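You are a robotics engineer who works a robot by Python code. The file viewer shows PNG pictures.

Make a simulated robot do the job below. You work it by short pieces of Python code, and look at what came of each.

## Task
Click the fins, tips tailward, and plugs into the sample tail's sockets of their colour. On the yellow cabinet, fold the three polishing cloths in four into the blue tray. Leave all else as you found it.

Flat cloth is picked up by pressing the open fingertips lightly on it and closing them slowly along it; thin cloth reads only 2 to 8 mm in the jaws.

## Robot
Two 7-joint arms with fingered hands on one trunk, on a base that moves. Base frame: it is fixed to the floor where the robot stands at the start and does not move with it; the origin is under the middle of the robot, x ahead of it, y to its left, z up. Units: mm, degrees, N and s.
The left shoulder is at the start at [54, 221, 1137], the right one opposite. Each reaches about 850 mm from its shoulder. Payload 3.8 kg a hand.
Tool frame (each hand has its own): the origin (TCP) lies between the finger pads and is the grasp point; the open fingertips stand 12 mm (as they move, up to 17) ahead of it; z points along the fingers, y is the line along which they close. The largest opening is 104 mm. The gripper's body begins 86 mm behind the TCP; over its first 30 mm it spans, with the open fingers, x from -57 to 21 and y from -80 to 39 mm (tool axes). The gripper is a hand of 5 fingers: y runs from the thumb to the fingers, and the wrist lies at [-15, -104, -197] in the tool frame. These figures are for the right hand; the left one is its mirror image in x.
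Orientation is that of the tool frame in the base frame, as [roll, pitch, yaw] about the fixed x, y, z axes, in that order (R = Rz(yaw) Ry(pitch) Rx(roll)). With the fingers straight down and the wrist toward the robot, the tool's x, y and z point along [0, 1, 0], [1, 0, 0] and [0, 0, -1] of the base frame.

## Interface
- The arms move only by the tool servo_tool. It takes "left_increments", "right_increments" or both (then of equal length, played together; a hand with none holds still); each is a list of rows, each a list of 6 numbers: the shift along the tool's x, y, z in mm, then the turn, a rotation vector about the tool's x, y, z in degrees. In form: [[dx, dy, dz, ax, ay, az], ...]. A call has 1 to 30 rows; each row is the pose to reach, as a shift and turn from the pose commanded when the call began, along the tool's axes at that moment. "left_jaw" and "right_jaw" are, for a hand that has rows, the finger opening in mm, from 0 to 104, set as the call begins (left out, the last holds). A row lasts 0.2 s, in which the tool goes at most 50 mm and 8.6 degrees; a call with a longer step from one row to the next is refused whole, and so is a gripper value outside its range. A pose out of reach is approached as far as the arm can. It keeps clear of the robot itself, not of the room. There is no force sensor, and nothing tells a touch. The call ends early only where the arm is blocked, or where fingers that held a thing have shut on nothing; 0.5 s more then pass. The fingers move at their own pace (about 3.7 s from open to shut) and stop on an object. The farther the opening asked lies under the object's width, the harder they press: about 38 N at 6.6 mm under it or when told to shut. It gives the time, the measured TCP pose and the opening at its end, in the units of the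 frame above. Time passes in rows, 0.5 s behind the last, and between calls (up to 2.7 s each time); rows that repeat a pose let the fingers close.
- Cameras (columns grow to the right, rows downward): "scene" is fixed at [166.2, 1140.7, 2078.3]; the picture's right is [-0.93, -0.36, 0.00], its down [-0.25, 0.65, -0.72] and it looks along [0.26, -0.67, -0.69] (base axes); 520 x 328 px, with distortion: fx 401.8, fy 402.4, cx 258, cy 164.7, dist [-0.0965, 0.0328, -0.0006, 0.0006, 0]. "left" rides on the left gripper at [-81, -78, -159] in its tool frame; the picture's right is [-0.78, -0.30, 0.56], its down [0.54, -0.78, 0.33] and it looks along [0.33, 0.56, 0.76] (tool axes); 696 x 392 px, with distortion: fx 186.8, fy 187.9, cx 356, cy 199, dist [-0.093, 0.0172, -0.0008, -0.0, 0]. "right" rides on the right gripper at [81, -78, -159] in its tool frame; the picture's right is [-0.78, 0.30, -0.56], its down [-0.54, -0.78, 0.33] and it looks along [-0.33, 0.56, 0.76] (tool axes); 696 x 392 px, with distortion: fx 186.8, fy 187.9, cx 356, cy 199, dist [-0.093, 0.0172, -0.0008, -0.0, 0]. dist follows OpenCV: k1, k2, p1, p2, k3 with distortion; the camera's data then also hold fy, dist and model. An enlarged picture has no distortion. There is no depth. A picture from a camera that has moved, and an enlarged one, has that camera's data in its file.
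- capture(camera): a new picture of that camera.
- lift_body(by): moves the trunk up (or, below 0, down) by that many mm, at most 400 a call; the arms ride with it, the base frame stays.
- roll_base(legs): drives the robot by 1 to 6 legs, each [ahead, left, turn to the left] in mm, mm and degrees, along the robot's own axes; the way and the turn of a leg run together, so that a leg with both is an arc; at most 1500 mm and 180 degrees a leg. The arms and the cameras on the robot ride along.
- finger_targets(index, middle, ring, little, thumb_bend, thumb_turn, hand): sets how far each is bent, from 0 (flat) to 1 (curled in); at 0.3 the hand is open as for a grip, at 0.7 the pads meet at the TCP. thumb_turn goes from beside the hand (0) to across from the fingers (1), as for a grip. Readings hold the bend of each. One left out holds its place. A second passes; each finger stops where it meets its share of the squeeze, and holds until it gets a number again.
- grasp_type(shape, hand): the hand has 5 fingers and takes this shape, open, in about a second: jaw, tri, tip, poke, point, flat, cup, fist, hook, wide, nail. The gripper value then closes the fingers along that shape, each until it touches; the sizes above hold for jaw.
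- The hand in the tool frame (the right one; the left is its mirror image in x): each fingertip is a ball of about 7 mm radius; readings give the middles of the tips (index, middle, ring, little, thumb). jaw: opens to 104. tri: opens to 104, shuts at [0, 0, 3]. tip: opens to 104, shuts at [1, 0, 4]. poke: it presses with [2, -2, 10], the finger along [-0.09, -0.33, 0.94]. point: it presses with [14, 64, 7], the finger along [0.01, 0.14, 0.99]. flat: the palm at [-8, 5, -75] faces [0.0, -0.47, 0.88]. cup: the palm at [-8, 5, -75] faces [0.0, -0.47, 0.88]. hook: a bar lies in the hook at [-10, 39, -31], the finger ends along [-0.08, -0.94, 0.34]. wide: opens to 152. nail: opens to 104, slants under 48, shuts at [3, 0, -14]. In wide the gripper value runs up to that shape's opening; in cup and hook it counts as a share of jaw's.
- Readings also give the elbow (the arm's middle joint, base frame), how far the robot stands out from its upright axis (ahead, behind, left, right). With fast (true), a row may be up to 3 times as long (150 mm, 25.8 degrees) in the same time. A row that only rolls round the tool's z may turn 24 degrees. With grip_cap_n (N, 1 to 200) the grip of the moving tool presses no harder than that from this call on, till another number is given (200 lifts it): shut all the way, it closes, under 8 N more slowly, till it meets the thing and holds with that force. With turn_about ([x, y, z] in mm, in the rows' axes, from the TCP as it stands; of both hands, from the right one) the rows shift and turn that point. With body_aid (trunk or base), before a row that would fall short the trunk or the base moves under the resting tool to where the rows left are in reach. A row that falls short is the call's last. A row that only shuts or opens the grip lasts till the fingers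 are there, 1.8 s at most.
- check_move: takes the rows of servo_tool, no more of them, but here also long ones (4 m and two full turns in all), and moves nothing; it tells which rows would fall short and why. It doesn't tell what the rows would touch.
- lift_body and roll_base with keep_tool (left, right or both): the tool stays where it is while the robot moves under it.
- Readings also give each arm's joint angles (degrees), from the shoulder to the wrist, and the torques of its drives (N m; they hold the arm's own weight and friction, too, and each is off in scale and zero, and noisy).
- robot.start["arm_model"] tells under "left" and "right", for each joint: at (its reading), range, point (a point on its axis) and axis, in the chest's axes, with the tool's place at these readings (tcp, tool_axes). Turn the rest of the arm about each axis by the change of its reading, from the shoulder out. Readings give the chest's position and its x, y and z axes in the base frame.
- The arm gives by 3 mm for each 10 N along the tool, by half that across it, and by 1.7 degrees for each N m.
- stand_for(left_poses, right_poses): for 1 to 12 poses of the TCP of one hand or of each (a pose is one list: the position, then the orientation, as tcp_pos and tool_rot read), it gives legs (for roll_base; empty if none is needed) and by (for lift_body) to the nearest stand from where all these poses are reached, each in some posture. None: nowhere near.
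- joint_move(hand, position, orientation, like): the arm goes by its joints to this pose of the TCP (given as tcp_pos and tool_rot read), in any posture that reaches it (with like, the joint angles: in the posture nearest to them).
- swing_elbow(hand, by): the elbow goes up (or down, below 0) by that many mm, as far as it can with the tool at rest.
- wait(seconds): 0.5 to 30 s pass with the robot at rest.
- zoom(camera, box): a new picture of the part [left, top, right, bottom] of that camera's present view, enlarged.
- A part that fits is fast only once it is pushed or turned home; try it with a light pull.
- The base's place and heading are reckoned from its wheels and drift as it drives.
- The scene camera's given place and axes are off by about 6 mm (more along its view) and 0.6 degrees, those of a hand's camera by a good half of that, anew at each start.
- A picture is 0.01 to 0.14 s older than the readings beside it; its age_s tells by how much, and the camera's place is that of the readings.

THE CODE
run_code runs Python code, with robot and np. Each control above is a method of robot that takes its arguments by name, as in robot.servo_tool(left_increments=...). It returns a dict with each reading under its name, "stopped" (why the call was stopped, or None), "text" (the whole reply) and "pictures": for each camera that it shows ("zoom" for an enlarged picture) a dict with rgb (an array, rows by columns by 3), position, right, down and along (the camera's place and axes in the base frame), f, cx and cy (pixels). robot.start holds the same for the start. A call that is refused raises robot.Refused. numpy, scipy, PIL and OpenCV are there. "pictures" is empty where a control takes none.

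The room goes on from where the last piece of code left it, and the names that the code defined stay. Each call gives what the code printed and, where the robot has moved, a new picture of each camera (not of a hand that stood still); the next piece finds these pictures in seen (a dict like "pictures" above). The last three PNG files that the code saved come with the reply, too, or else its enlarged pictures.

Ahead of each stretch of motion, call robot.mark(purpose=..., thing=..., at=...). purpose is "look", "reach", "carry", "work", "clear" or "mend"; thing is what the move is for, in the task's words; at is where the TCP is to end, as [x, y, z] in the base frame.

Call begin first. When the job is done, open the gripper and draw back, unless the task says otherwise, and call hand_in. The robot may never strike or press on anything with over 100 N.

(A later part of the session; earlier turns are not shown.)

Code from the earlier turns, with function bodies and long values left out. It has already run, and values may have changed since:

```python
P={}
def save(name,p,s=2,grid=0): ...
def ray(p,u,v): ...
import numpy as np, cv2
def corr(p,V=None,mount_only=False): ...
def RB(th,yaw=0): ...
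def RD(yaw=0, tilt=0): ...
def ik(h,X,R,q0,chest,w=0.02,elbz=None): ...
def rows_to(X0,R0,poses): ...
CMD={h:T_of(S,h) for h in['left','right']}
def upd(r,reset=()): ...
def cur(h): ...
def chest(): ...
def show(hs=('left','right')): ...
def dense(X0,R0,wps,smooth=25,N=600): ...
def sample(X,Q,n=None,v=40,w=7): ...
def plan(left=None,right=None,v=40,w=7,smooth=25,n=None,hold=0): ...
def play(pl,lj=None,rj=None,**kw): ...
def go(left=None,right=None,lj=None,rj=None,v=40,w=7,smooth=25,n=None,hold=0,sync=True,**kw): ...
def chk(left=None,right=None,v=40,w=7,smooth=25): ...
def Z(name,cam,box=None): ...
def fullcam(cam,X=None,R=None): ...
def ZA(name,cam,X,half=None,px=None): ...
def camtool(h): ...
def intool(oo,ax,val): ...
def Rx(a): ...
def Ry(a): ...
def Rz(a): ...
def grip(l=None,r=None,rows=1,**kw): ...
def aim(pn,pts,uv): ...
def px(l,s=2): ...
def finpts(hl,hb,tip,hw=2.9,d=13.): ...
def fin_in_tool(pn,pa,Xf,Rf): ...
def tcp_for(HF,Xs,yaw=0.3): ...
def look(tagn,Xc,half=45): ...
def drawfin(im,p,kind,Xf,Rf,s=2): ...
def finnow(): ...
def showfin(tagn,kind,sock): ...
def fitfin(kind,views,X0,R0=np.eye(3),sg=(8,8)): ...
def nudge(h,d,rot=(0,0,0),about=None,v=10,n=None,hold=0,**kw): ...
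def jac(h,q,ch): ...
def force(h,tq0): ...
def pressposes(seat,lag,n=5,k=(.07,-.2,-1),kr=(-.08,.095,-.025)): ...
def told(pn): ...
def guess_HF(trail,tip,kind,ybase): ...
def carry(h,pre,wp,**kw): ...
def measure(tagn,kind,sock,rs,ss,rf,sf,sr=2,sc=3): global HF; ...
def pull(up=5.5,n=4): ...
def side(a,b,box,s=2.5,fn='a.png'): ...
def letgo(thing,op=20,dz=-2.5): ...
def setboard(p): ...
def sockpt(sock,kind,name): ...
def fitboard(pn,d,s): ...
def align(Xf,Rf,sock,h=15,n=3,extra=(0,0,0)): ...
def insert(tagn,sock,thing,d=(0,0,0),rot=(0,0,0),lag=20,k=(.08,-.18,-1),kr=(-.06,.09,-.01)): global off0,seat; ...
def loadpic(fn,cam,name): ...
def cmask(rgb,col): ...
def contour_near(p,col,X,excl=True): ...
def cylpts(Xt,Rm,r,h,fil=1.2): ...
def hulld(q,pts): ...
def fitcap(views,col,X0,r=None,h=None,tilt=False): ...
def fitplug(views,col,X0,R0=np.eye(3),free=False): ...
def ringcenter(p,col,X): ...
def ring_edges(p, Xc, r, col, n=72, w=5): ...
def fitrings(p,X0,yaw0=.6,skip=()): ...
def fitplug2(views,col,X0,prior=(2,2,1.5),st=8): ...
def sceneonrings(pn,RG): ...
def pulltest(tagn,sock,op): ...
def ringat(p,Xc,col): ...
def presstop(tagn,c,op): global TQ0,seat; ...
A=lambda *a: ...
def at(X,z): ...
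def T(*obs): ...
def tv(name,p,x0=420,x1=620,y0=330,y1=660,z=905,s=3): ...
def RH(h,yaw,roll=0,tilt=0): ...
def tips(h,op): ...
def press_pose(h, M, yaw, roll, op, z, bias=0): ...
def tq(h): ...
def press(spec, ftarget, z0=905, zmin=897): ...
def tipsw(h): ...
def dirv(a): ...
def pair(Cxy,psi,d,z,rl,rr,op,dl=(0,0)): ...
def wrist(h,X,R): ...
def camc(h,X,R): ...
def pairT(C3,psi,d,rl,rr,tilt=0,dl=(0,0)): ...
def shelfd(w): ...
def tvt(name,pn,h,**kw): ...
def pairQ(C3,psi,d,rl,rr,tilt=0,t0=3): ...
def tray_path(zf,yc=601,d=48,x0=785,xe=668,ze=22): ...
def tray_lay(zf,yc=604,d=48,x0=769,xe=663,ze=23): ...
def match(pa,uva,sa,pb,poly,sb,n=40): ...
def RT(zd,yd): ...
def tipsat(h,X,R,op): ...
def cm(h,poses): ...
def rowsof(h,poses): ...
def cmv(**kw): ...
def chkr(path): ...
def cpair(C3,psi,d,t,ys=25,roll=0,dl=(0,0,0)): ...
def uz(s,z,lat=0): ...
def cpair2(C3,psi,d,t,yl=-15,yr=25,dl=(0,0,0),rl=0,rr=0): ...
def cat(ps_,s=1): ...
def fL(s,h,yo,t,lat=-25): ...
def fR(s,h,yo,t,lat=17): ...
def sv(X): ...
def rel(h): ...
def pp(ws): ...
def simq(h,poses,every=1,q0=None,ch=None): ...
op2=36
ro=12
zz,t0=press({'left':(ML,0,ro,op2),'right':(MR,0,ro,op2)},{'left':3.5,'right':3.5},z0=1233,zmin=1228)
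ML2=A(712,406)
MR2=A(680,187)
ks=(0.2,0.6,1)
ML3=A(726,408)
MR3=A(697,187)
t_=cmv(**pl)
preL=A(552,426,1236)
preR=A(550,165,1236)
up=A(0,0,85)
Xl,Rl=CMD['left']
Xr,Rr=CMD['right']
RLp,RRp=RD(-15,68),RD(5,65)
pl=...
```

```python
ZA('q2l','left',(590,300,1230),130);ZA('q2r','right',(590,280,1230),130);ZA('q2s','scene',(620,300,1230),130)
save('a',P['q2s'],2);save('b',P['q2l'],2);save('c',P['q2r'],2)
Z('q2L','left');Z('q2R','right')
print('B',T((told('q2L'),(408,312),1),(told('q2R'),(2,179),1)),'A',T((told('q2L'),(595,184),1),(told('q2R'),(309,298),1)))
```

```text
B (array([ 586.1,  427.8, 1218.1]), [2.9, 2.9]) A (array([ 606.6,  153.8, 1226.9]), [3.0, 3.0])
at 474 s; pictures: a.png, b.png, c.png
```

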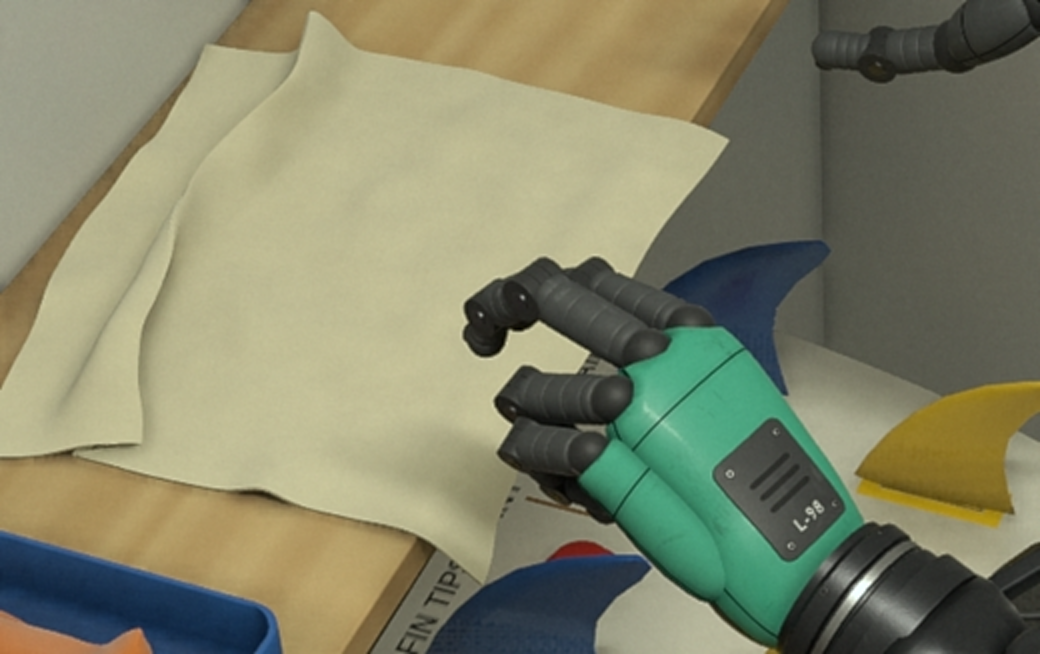

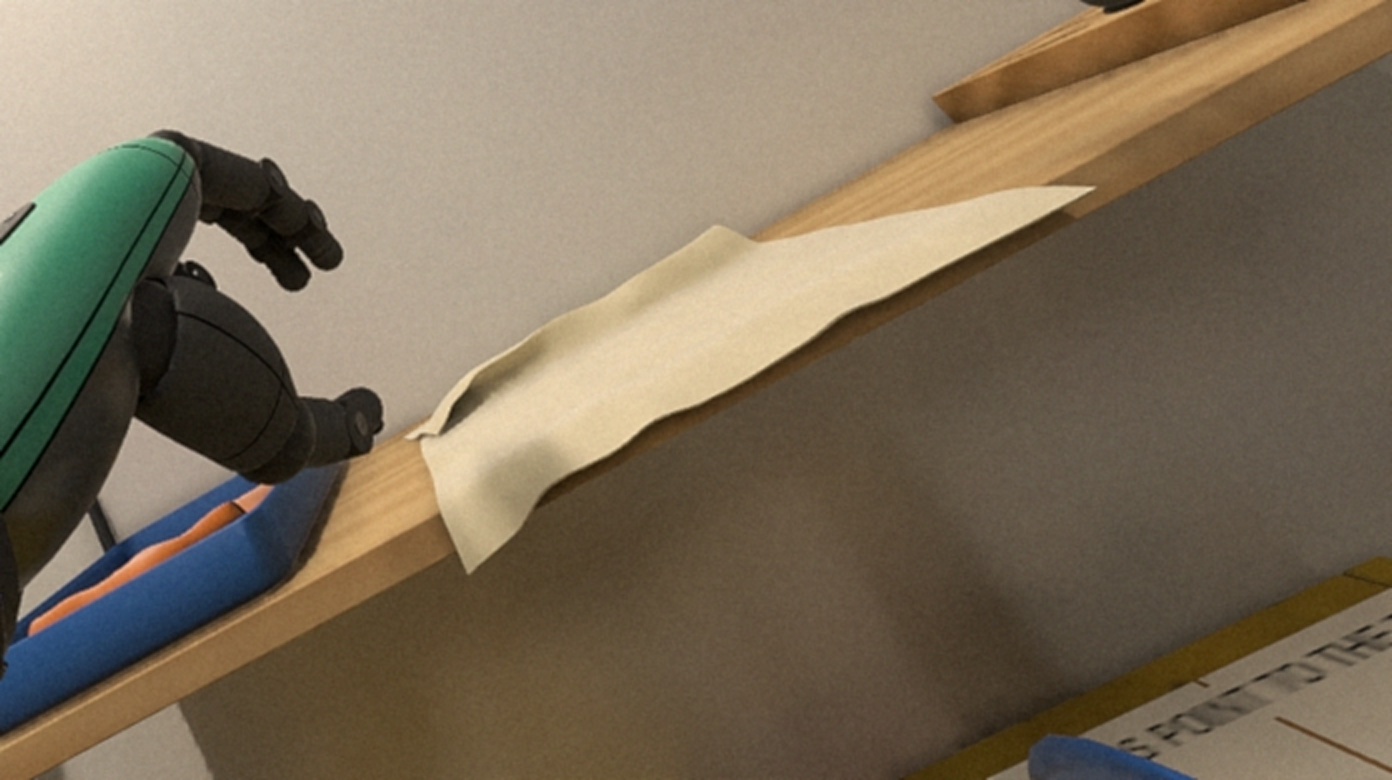

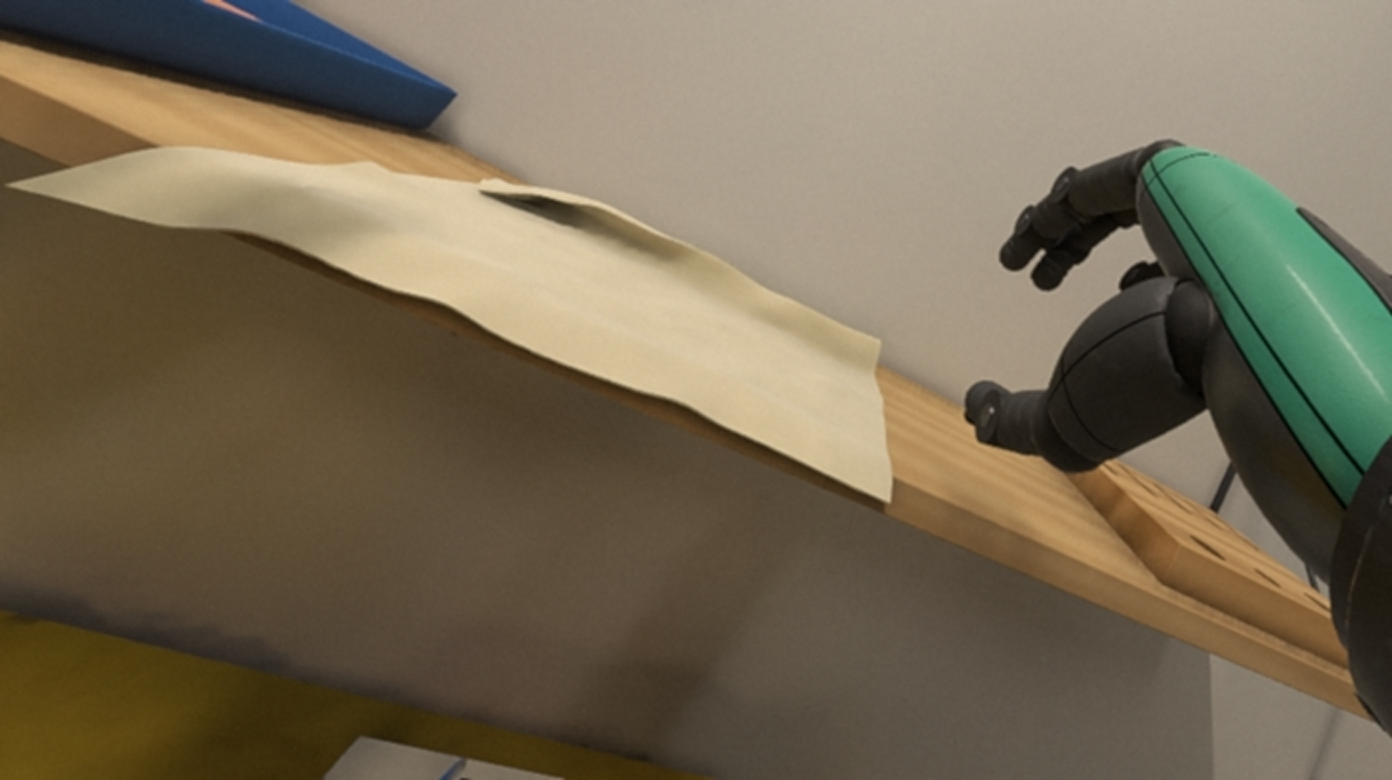

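```python
pl_,pr_,ps_=told('q2l'),told('q2r'),corr('q2s')
print('B',T((pl_,(469,574),2),(ps_,(485,586),2)),T((pl_,(469,574),2),(pr_,(6,186),2)))
print('A',T((pr_,(890,502),2),(ps_,(729,140),2)))
upd(robot.lift_body(by=-85),['left','right']);show()
ZA('q3l','left',(590,420,1228),55);ZA('q3r','right',(592,165,1230),55);save('b',P['q3l'],2);save('c',P['q3r'],2)
```

```text
B (array([ 578.9,  428.1, 1223.3]), [0.0, 0.0]) (array([ 587.9,  429.2, 1216.3]), [3.3, 3.3])
A (array([ 587.6,  160. , 1231.1]), [0.2, 0.2])
t 475.5 stopped None base [39.0, 495.0, 0.3] chest [15.4, 495.9, 1293.9] [0.9997, 0.0056, -0.0238]
left [552.4, 426.4, 1237.7] [112.0, 0.0, 75.2] open 46.2 tri q [36.0, 14.9, -54.9, 118.3, -43.7, -54.4, 62.6] elb [232.1, 770.0, 1066.0] 
   cmd-meas [0. 0. 0.] [0. 0. 0.] tq [11.11, -4.21, 4.76, 4.51, -1.34, 0.49, 0.04]
right [551.5, 163.4, 1236.6] [115.1, -0.3, 94.8] open 46.1 tri q [-11.6, 43.3, 20.2, 129.9, 16.5, -19.6, 32.7] elb [39.2, 67.0, 1087.0] 
   cmd-meas [0. 0. 0.] [0. 0. 0.] tq [7.48, 6.61, 5.49, 4.44, -0.09, 0.94, -0.01]
at 475 s; pictures: scene, right, left, b.png, c.png
```

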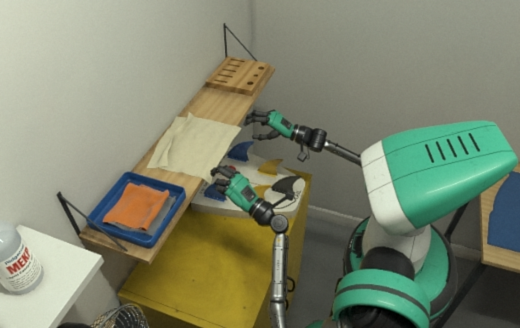

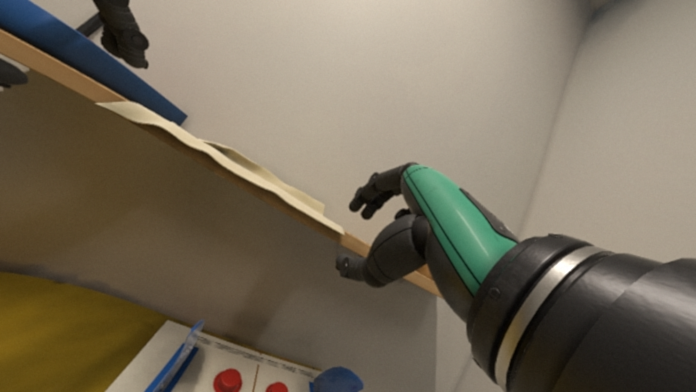

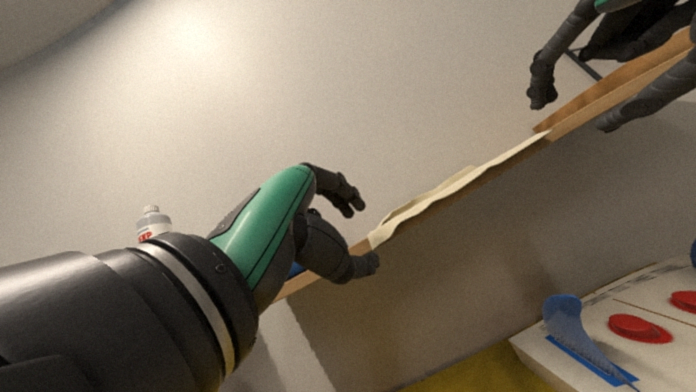

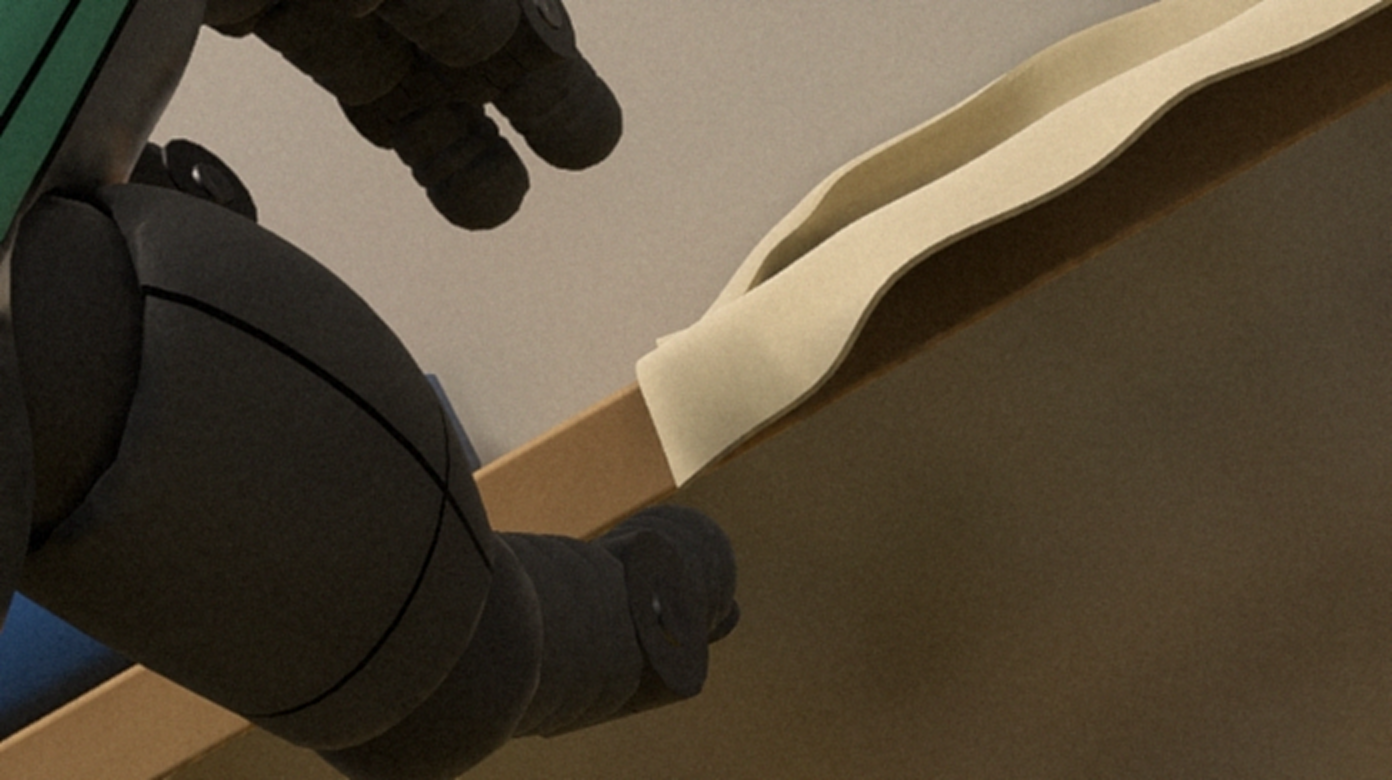

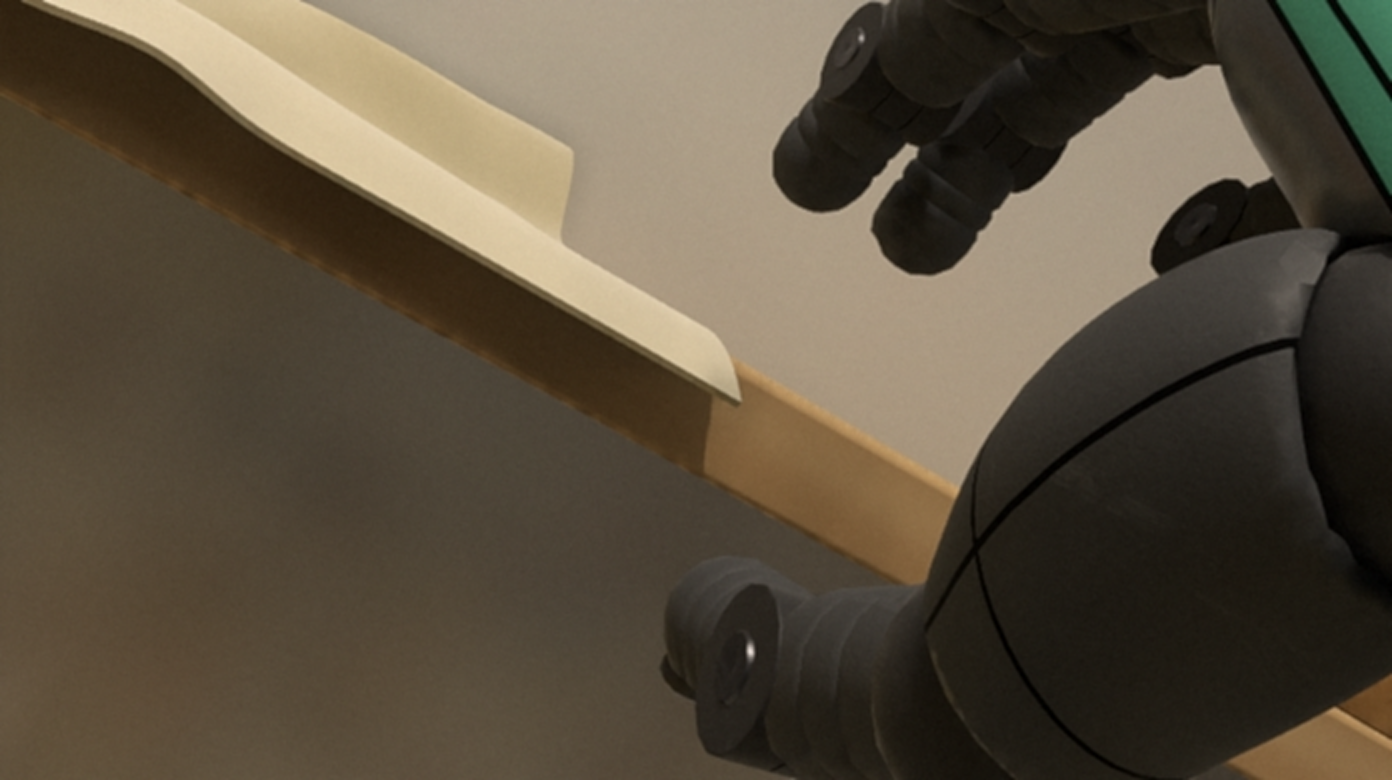

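```python
l2,l3,r2,r3=told('q2l'),told('q3l'),told('q2r'),told('q3r')
print('B',T((l2,(469,574),2),(l3,(679,486),2)))
print('A',T((r2,(890,502),2),(r3,(740,402),2)))
def edge(pa,qa,pb,qb):
    # shelf edge is a line along y: intersect in the x-z plane
    (o1,d1),(o2,d2)=ray(pa,*px(qa,2)),ray(pb,*px(qb,2))
    t=np.linalg.solve(np.c_[d1[[0,2]],-d2[[0,2]]],(o2-o1)[[0,2]]);return (o1+d1*t[0]).round(1),(o2+d2*t[1]).round(1)
print('top edge L',edge(l2,(425,519),l3,(610,397)),'low',edge(l2,(440,561),l3,(650,502)))
print('top edge R',edge(r2,(905,485),r3,(760,373)),'low',edge(r2,(900,520),r3,(730,486)))
print(tipsw('left'),tipsw('right'))
```

```text
B (array([ 598.9,  431. , 1215.5]), [0.0, 0.0])
A (array([ 594.4,  158. , 1228.6]), [0.3, 0.3])
top edge L (array([ 625.8,  440.4, 1232.7]), array([ 625.8,  437.9, 1232.7])) low (array([ 626.8,  443.8, 1214.4]), array([ 626.8,  440.8, 1214.4]))
top edge R (array([ 604.5,  152.3, 1233.7]), array([ 604.5,  154.6, 1233.7])) low (array([ 612. ,  143.3, 1216. ]), array([ 612. ,  147.1, 1216. ]))
[[ 564.6  414.7 1264.4]
 [ 569.1  430.6 1263.8]
 [ 544.4  428.8 1207.3]] [[ 566.9  174.3 1262.5]
 [ 569.3  156.  1260.8]
 [ 540.9  162.6 1207.5]]
at 475 s; pictures: none, as the robot has not moved
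```

```python
gL=A(595,413,1232);gR=A(598,173.5,1235)
pl=plan(left=[(A(572,419,1230),RLp),(gL+A(0,0,-1),RLp)],right=[(A(575,171,1234),RRp),(gR,RRp)],v=12)
print(len(pl['left']))
play(pl)
ZA('q4l','left',(595,415,1228),45);ZA('q4r','right',(598,170,1230),45);save('b',P['q4l'],2);save('c',P['q4r'],2);show()
ZA('q4s','scene',(600,170,1230),50);save('a',P['q4s'],2)
```

```text
6
t 477.0 stopped None base [39.0, 495.0, 0.3] chest [15.6, 496.2, 1294.9] [0.9997, 0.0056, -0.0237]
left [595.4, 412.7, 1230.9] [112.0, 0.0, 74.8] open 46.2 tri q [39.0, 11.3, -53.6, 108.0, -44.5, -48.7, 65.9] elb [246.0, 752.1, 1075.0] 
   cmd-meas [-0.4  0.3  0.1] [ 0.  -0.   0.2] tq [11.66, -4.53, 4.46, 5.07, -1.14, 0.37, 0.05]
right [598.7, 174.0, 1235.0] [115.0, 0.2, 94.8] open 46.1 tri q [1.6, 42.4, 9.4, 121.7, 13.3, -20.4, 31.7] elb [88.1, 74.9, 1082.1] 
   cmd-meas [-0.7 -0.5  0. ] [0.2 0.  0.2] tq [10.17, 6.24, 5.74, 4.82, -0.04, 0.84, 0.04]
at 477 s; pictures: scene, right, left, b.png, c.png, a.png
```

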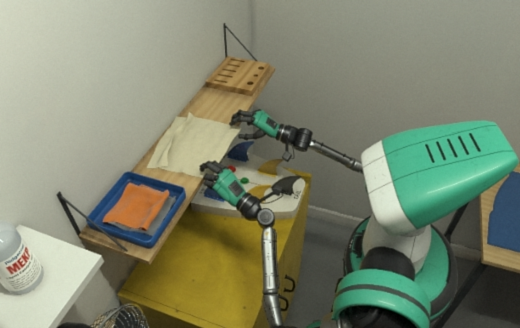

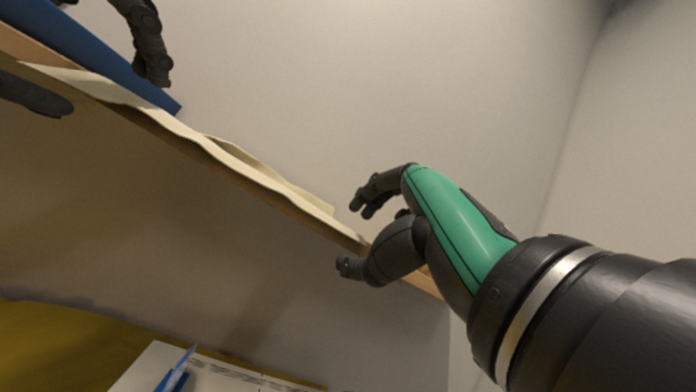

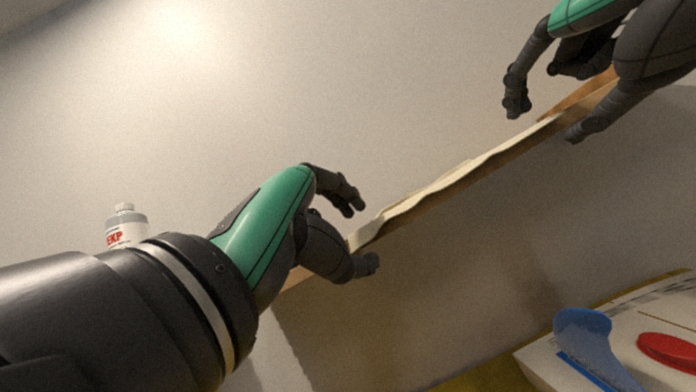

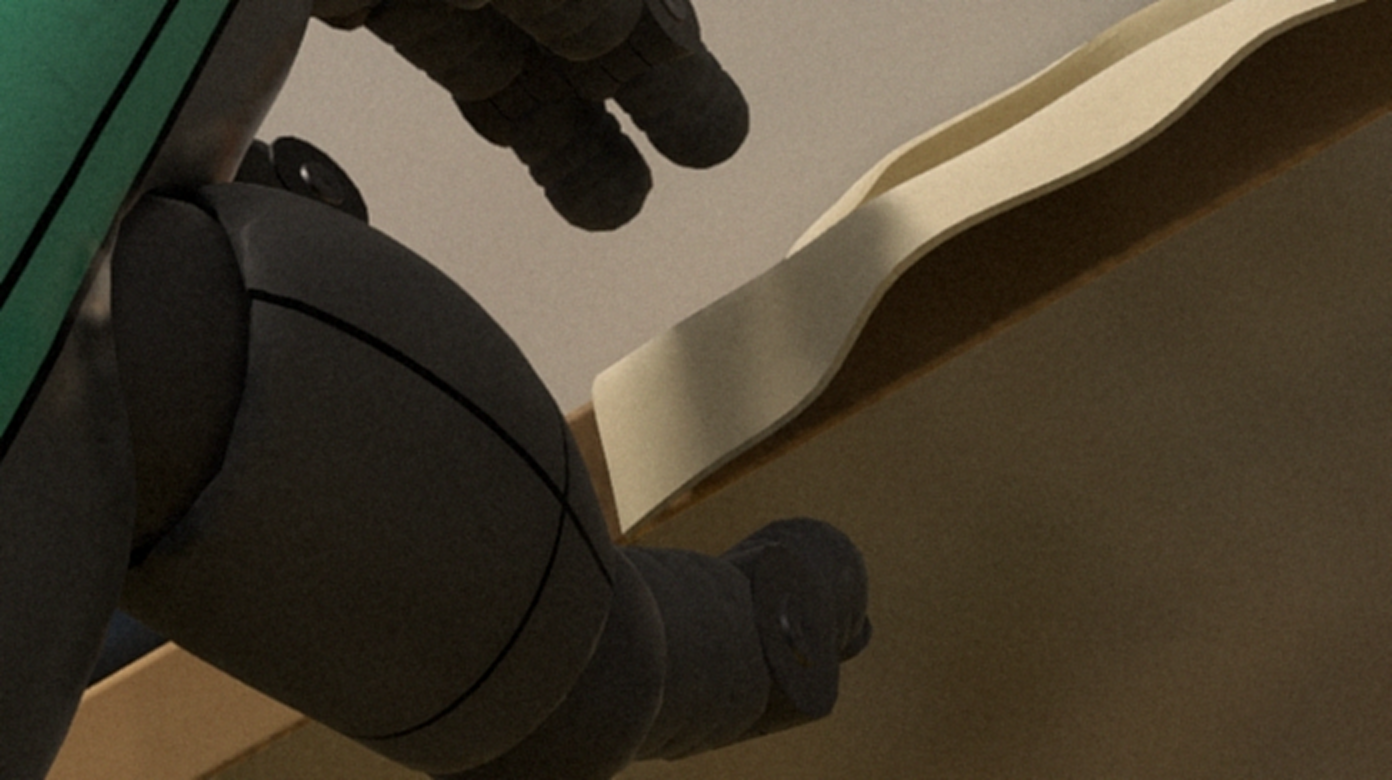

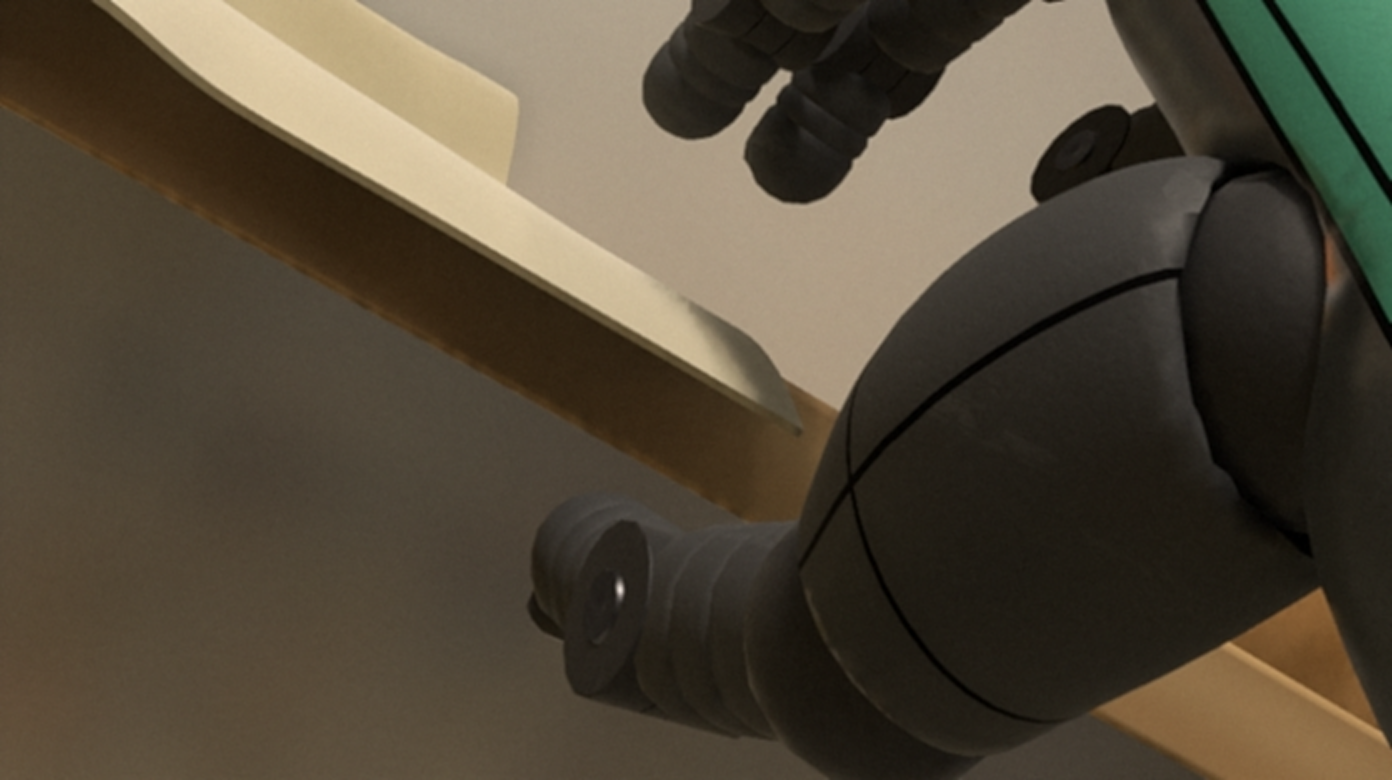

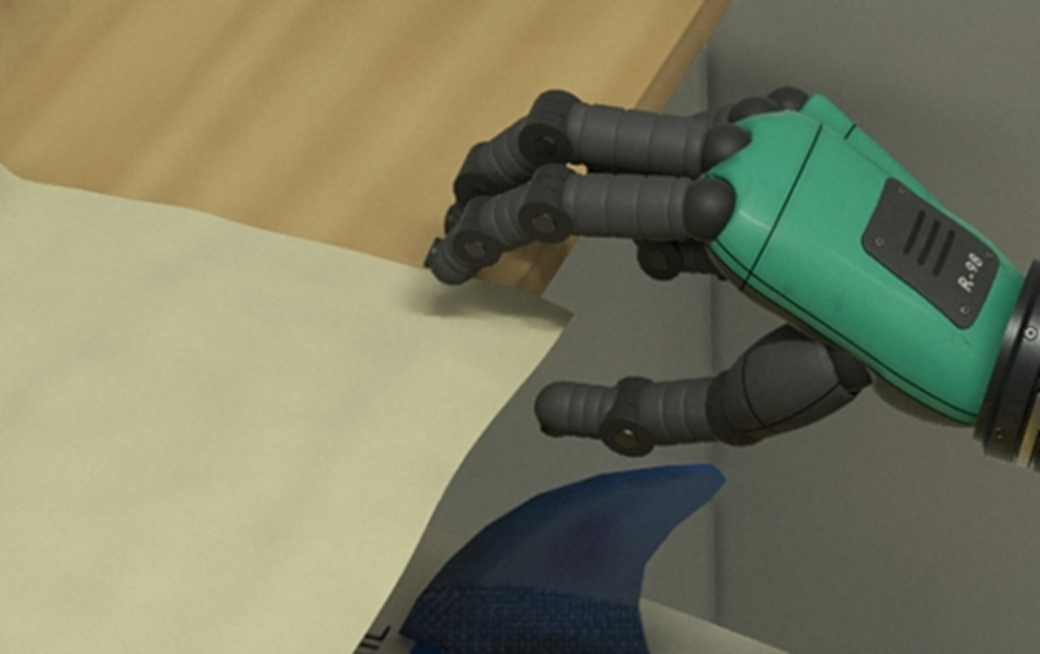

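```python
robot.mark(purpose='work',thing='cream polishing cloth',at=[598,174,1236])
play({'left':[(gL+A(0,0,1),RLp)]+[(gL+A(0,0,2),RLp)]*2,'right':[(gR+A(0,0,0.5),RRp)]*3},lj=0,rj=0,grip_cap_n=15);show()
ZA('q5l','left',(595,415,1232),45);ZA('q5r','right',(598,170,1234),45);save('b',P['q5l'],2);save('c',P['q5r'],2)
ZA('q5s','scene',(620,300,1230),130);save('a',P['q5s'],2)
```

```text
t 478.1 stopped None base [39.0, 495.0, 0.3] chest [15.5, 496.2, 1294.8] [0.9997, 0.0056, -0.0236]
left [595.5, 412.4, 1234.0] [112.0, 0.0, 74.8] open 27.4 tri q [39.4, 11.1, -53.4, 108.1, -44.0, -48.9, 65.5] elb [247.1, 751.9, 1075.8] 
   cmd-meas [-0.5  0.6  0. ] [-0.  -0.   0.2] tq [11.82, -4.35, 4.49, 4.49, -1.22, 0.43, 0.08]
right [598.3, 173.8, 1234.8] [115.0, 0.2, 94.7] open 23.0 tri q [1.5, 42.4, 9.5, 121.7, 13.3, -20.4, 31.7] elb [86.9, 74.9, 1082.0] 
   cmd-meas [-0.3 -0.3  0.7] [0.2 0.  0.3] tq [10.42, 6.47, 5.66, 4.87, -0.02, 0.88, 0.03]
at 480 s; pictures: scene, right, left, b.png, c.png, a.png
```

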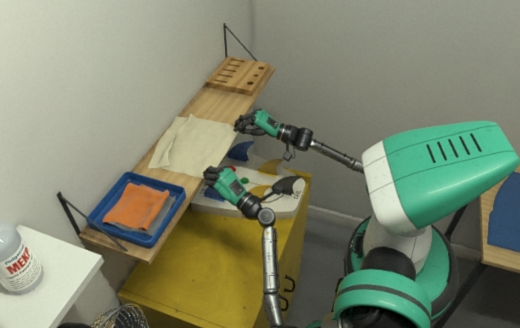

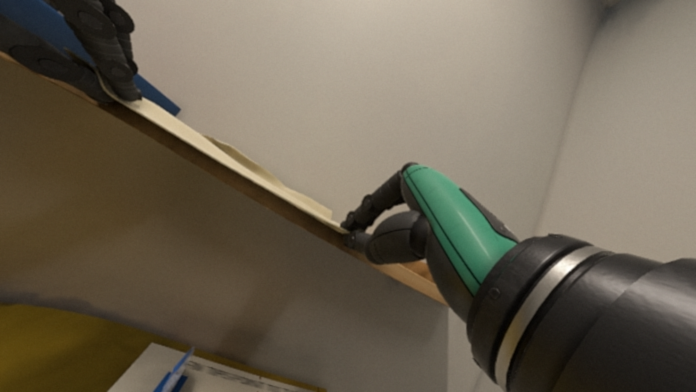

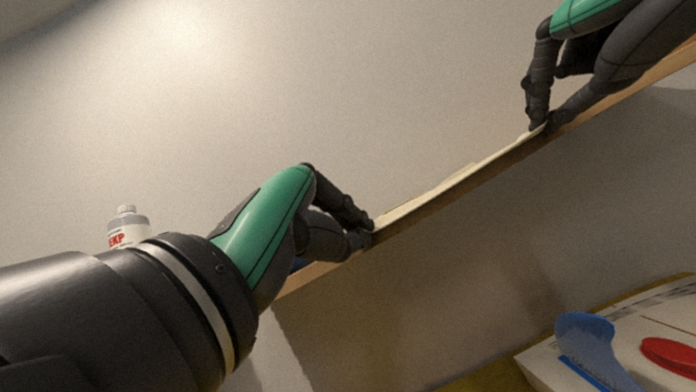

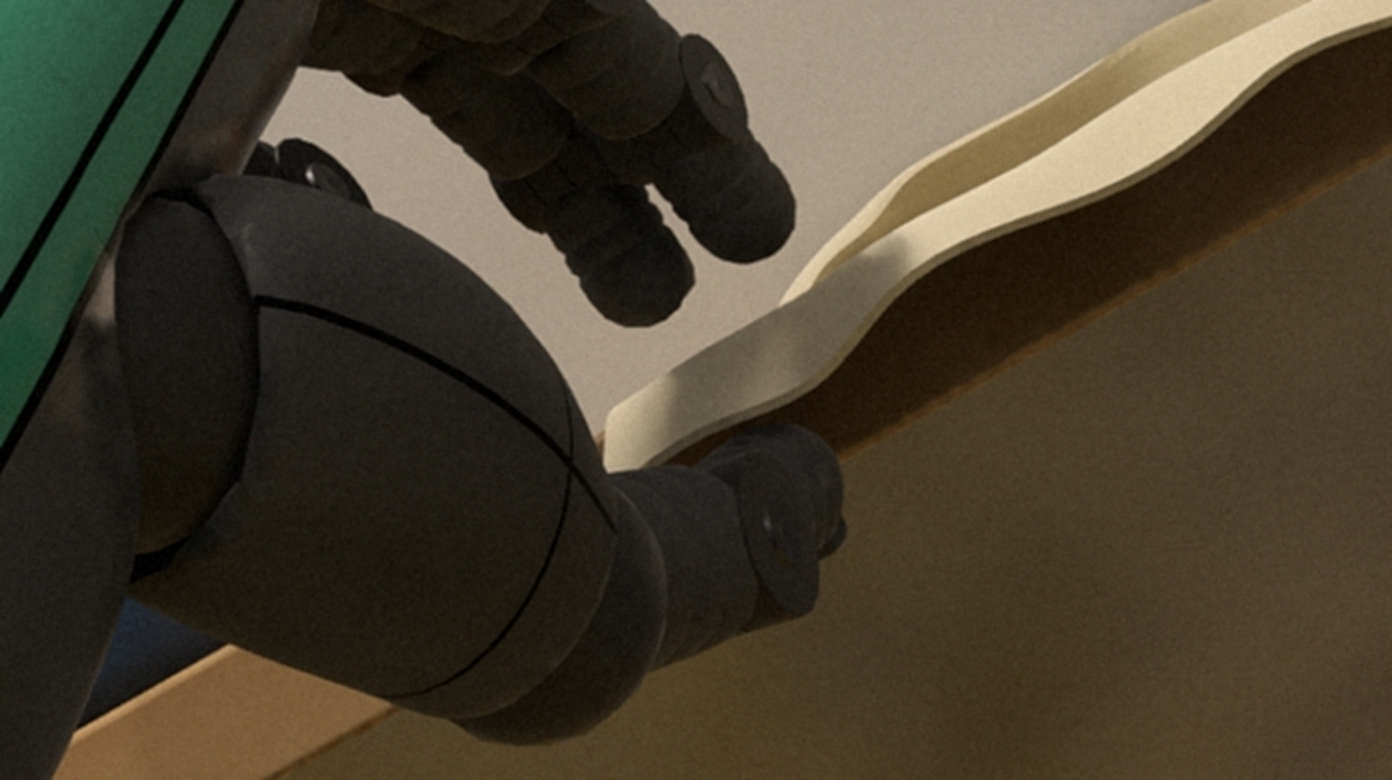

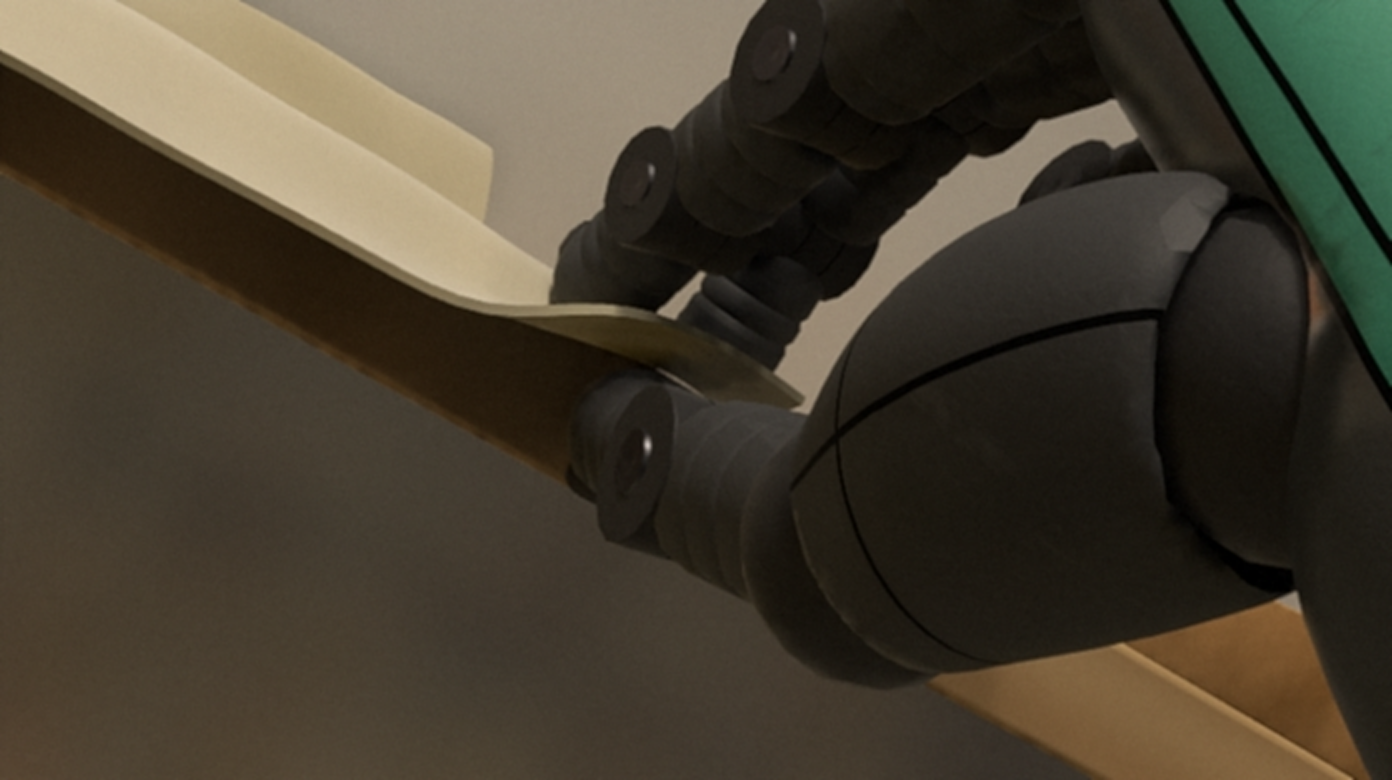

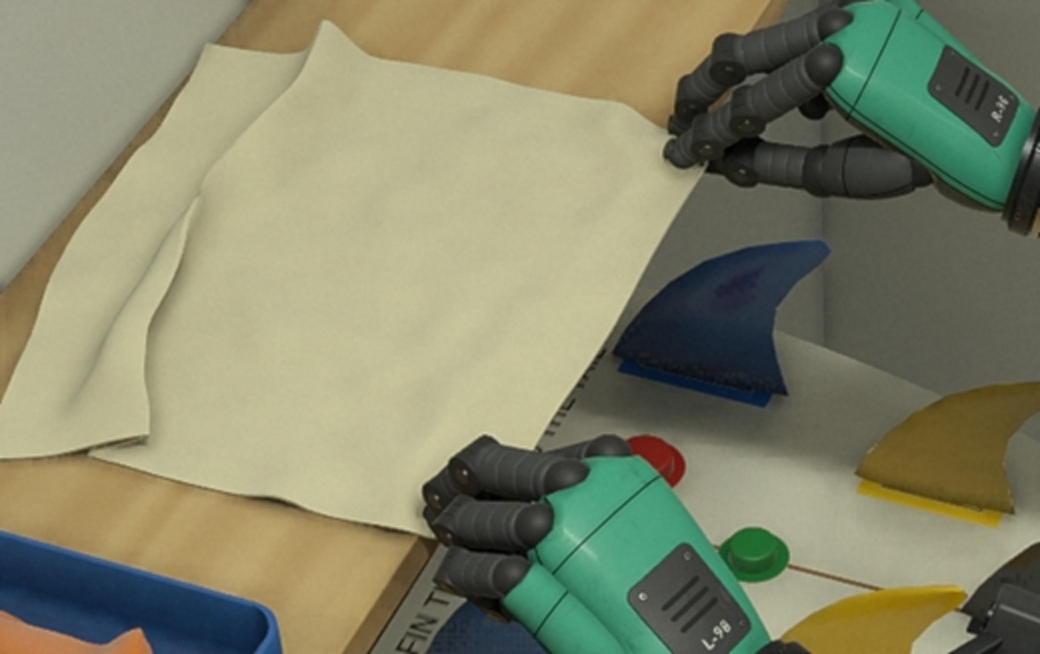

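```python
r=robot.capture(camera='left');upd(r);show()
ZA('q6l','left',(595,415,1232),45);ZA('q6r','right',(598,170,1234),45);save('b',P['q6l'],2);save('c',P['q6r'],2)
al=-37;u=dirv(al);v_=dirv(al+90);Nn=A(476,560);dh=117
ws=[((A(580,412,1256),RD(-15,66)),(A(582,175,1256),RD(5,63))),
    cpair2((525,295,1340),0,dh+1,52,-12,4,rl=4,rr=2),
    cpair2((472,305,1405),0,dh+1,36,-10,4,rl=8,rr=4),
    cpair2((455,430,1385),-14,dh,24,-12,12,rl=10,rr=5),
    cpair2(uz(-35,1265),al,dh,14,-15,27,rl=10,rr=5)]
L_,R_=pp(ws);pl=plan(left=L_,right=R_,v=28,w=6,smooth=25)
print(len(pl['left']),[round(np.linalg.norm(camc('left',*a)-camc('right',*b))) for a,b in zip(pl['left'],pl['right'])]);print([round(np.linalg.norm(a[0]-b[0])) for a,b in zip(pl['left'],pl['right'])]);print(cmv(left=pl['left'],right=pl['right'])[:400])
ql=simq('left',pl['left'],3);qr=simq('right',pl['right'],3)
```

```text
t 478.1 stopped None base [39.0, 495.0, 0.3] chest [15.5, 496.2, 1294.8] [0.9997, 0.0056, -0.0236]
left [595.5, 412.4, 1234.0] [112.0, 0.0, 74.8] open 27.4 tri q [39.4, 11.1, -53.4, 108.1, -44.0, -48.9, 65.5] elb [247.1, 751.9, 1075.8] 
   cmd-meas [-0.5  0.6  0. ] [-0.  -0.   0.2] tq [11.82, -4.35, 4.49, 4.49, -1.22, 0.43, 0.08]
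right [598.3, 173.8, 1234.8] [115.0, 0.2, 94.7] open 23.0 tri q [1.5, 42.4, 9.5, 121.7, 13.3, -20.4, 31.7] elb [86.9, 74.9, 1082.0] 
   cmd-meas [-0.3 -0.3  0.7] [0.2 0.  0.3] tq [10.42, 6.47, 5.66, 4.87, -0.02, 0.88, 0.03]
22 [138, 135, 132, 129, 127, 125, 125, 122, 113, 118, 125, 133, 141, 150, 157, 163, 170, 177, 184, 192, 198, 201]
[239, 237, 237, 236, 236, 235, 234, 230, 220, 218, 219, 219, 220, 222, 223, 224, 225, 226, 228, 231, 233, 234]
every row is in reach
left fingertips at the last pose, as now bent (base frame): [[514.0, 666.0, 1263.0], [528.0, 676.0, 1259.0], [534.0, 712.0, 1316.0], [542.0, 721.0, 1320.0], [516.0, 679.0, 1260.0]]
right fingertips at the last pose, as now bent (base frame): [[381.0, 496.0, 1261.0], [382.0, 481.0, 1259.0], [351.0, 461.0, 1322.0], [347.0, 449.0, 1327.0], [372.0, 489.0, 1260.0]]
l [ 588.  413. 1245.] [ 40.  11. -53. 110. -40. -52.  62.] 0.0 elb [ 251.  750. 1079.] wr [ 377.  484. 1227.]
l [ 549.  413. 1304.] [ 47.   5. -50. 118. -24. -71.  48.] 0.0 elb [ 277.  722. 1104.] wr [ 336.  479. 1319.]
l [ 506.  417. 1363.] [ 57.  -6. -43. 119. -13. -95.  38.] 0.0 elb [ 305.  666. 1151.] wr [ 300.  480. 1422.]
l [ 476.  455. 1399.] [  65.  -13.  -28.  119.    1. -112.   29.] 0.0 elb [ 319.  640. 1194.] wr [ 295.  533. 1504.]
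l [ 482.  526. 1386.] [  65.   -3.  -14.  119.   26. -115.   23.] 0.0 elb [ 328.  698. 1191.] wr [ 333.  632. 1514.]
l [ 495.  586. 1346.] [  60.    3.   -3.  116.   42. -115.   11.] 0.0 elb [ 318.  734. 1166.] wr [ 379.  712. 1489.]
l [ 509.  638. 1298.] [  55.    9.    4.  109.   54. -115.   -4.] 0.0 elb [ 303.  767. 1147.] wr [ 427.  778. 1452.]
l [ 518.  675. 1265.] [  53.   14.    6.  101.   62. -115.  -13.] 0.0 elb [ 294.  794. 1143.] wr [ 461.  818. 1426.]
r [ 589.  174. 1247.] [  1.  45.  11. 124.  16. -24.  33.] 0.0 elb [  85.   65. 1091.] wr [ 369.  140. 1241.]
r [ 544.  176. 1311.] [  1.  58.  22. 133.  33. -43.  36.] 0.0 elb [  84.   23. 1146.] wr [ 325.  144. 1336.]
r [ 496.  183. 1375.] [ 10.  74.  31. 133.  59. -62.  38.] 0.0 elb [  93.  -10. 1233.] wr [ 287.  149. 1447.]
r [ 454.  238. 1397.] [ 12.  99.  33. 132.  79. -67.  54.] 0.0 elb [  71.  -11. 1357.] wr [ 264.  208. 1510.]
r [ 428.  313. 1382.] [  7. 118.  41. 135.  88. -66.  72.] 0.0 elb [  65.   27. 1451.] wr [ 251.  292. 1516.]
r [ 409.  379. 1341.] [  1. 134.  48. 137.  92. -64.  90.] 0.0 elb [  78.   80. 1512.] wr [ 241.  365. 1488.]
r [ 390.  444. 1296.] [-11. 147.  60. 137.  93. -68. 106.] 0.0 elb [ 126.  138. 1544.] wr [ 232.  436. 1453.]
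r [ 378.  488. 1265.] [-50. 147.  90. 135.  78. -95. 113.] 9.9 elb [ 262.  142. 1456.] wr [ 226.  484. 1429.]
at 480 s; pictures: scene, b.png, c.png
```

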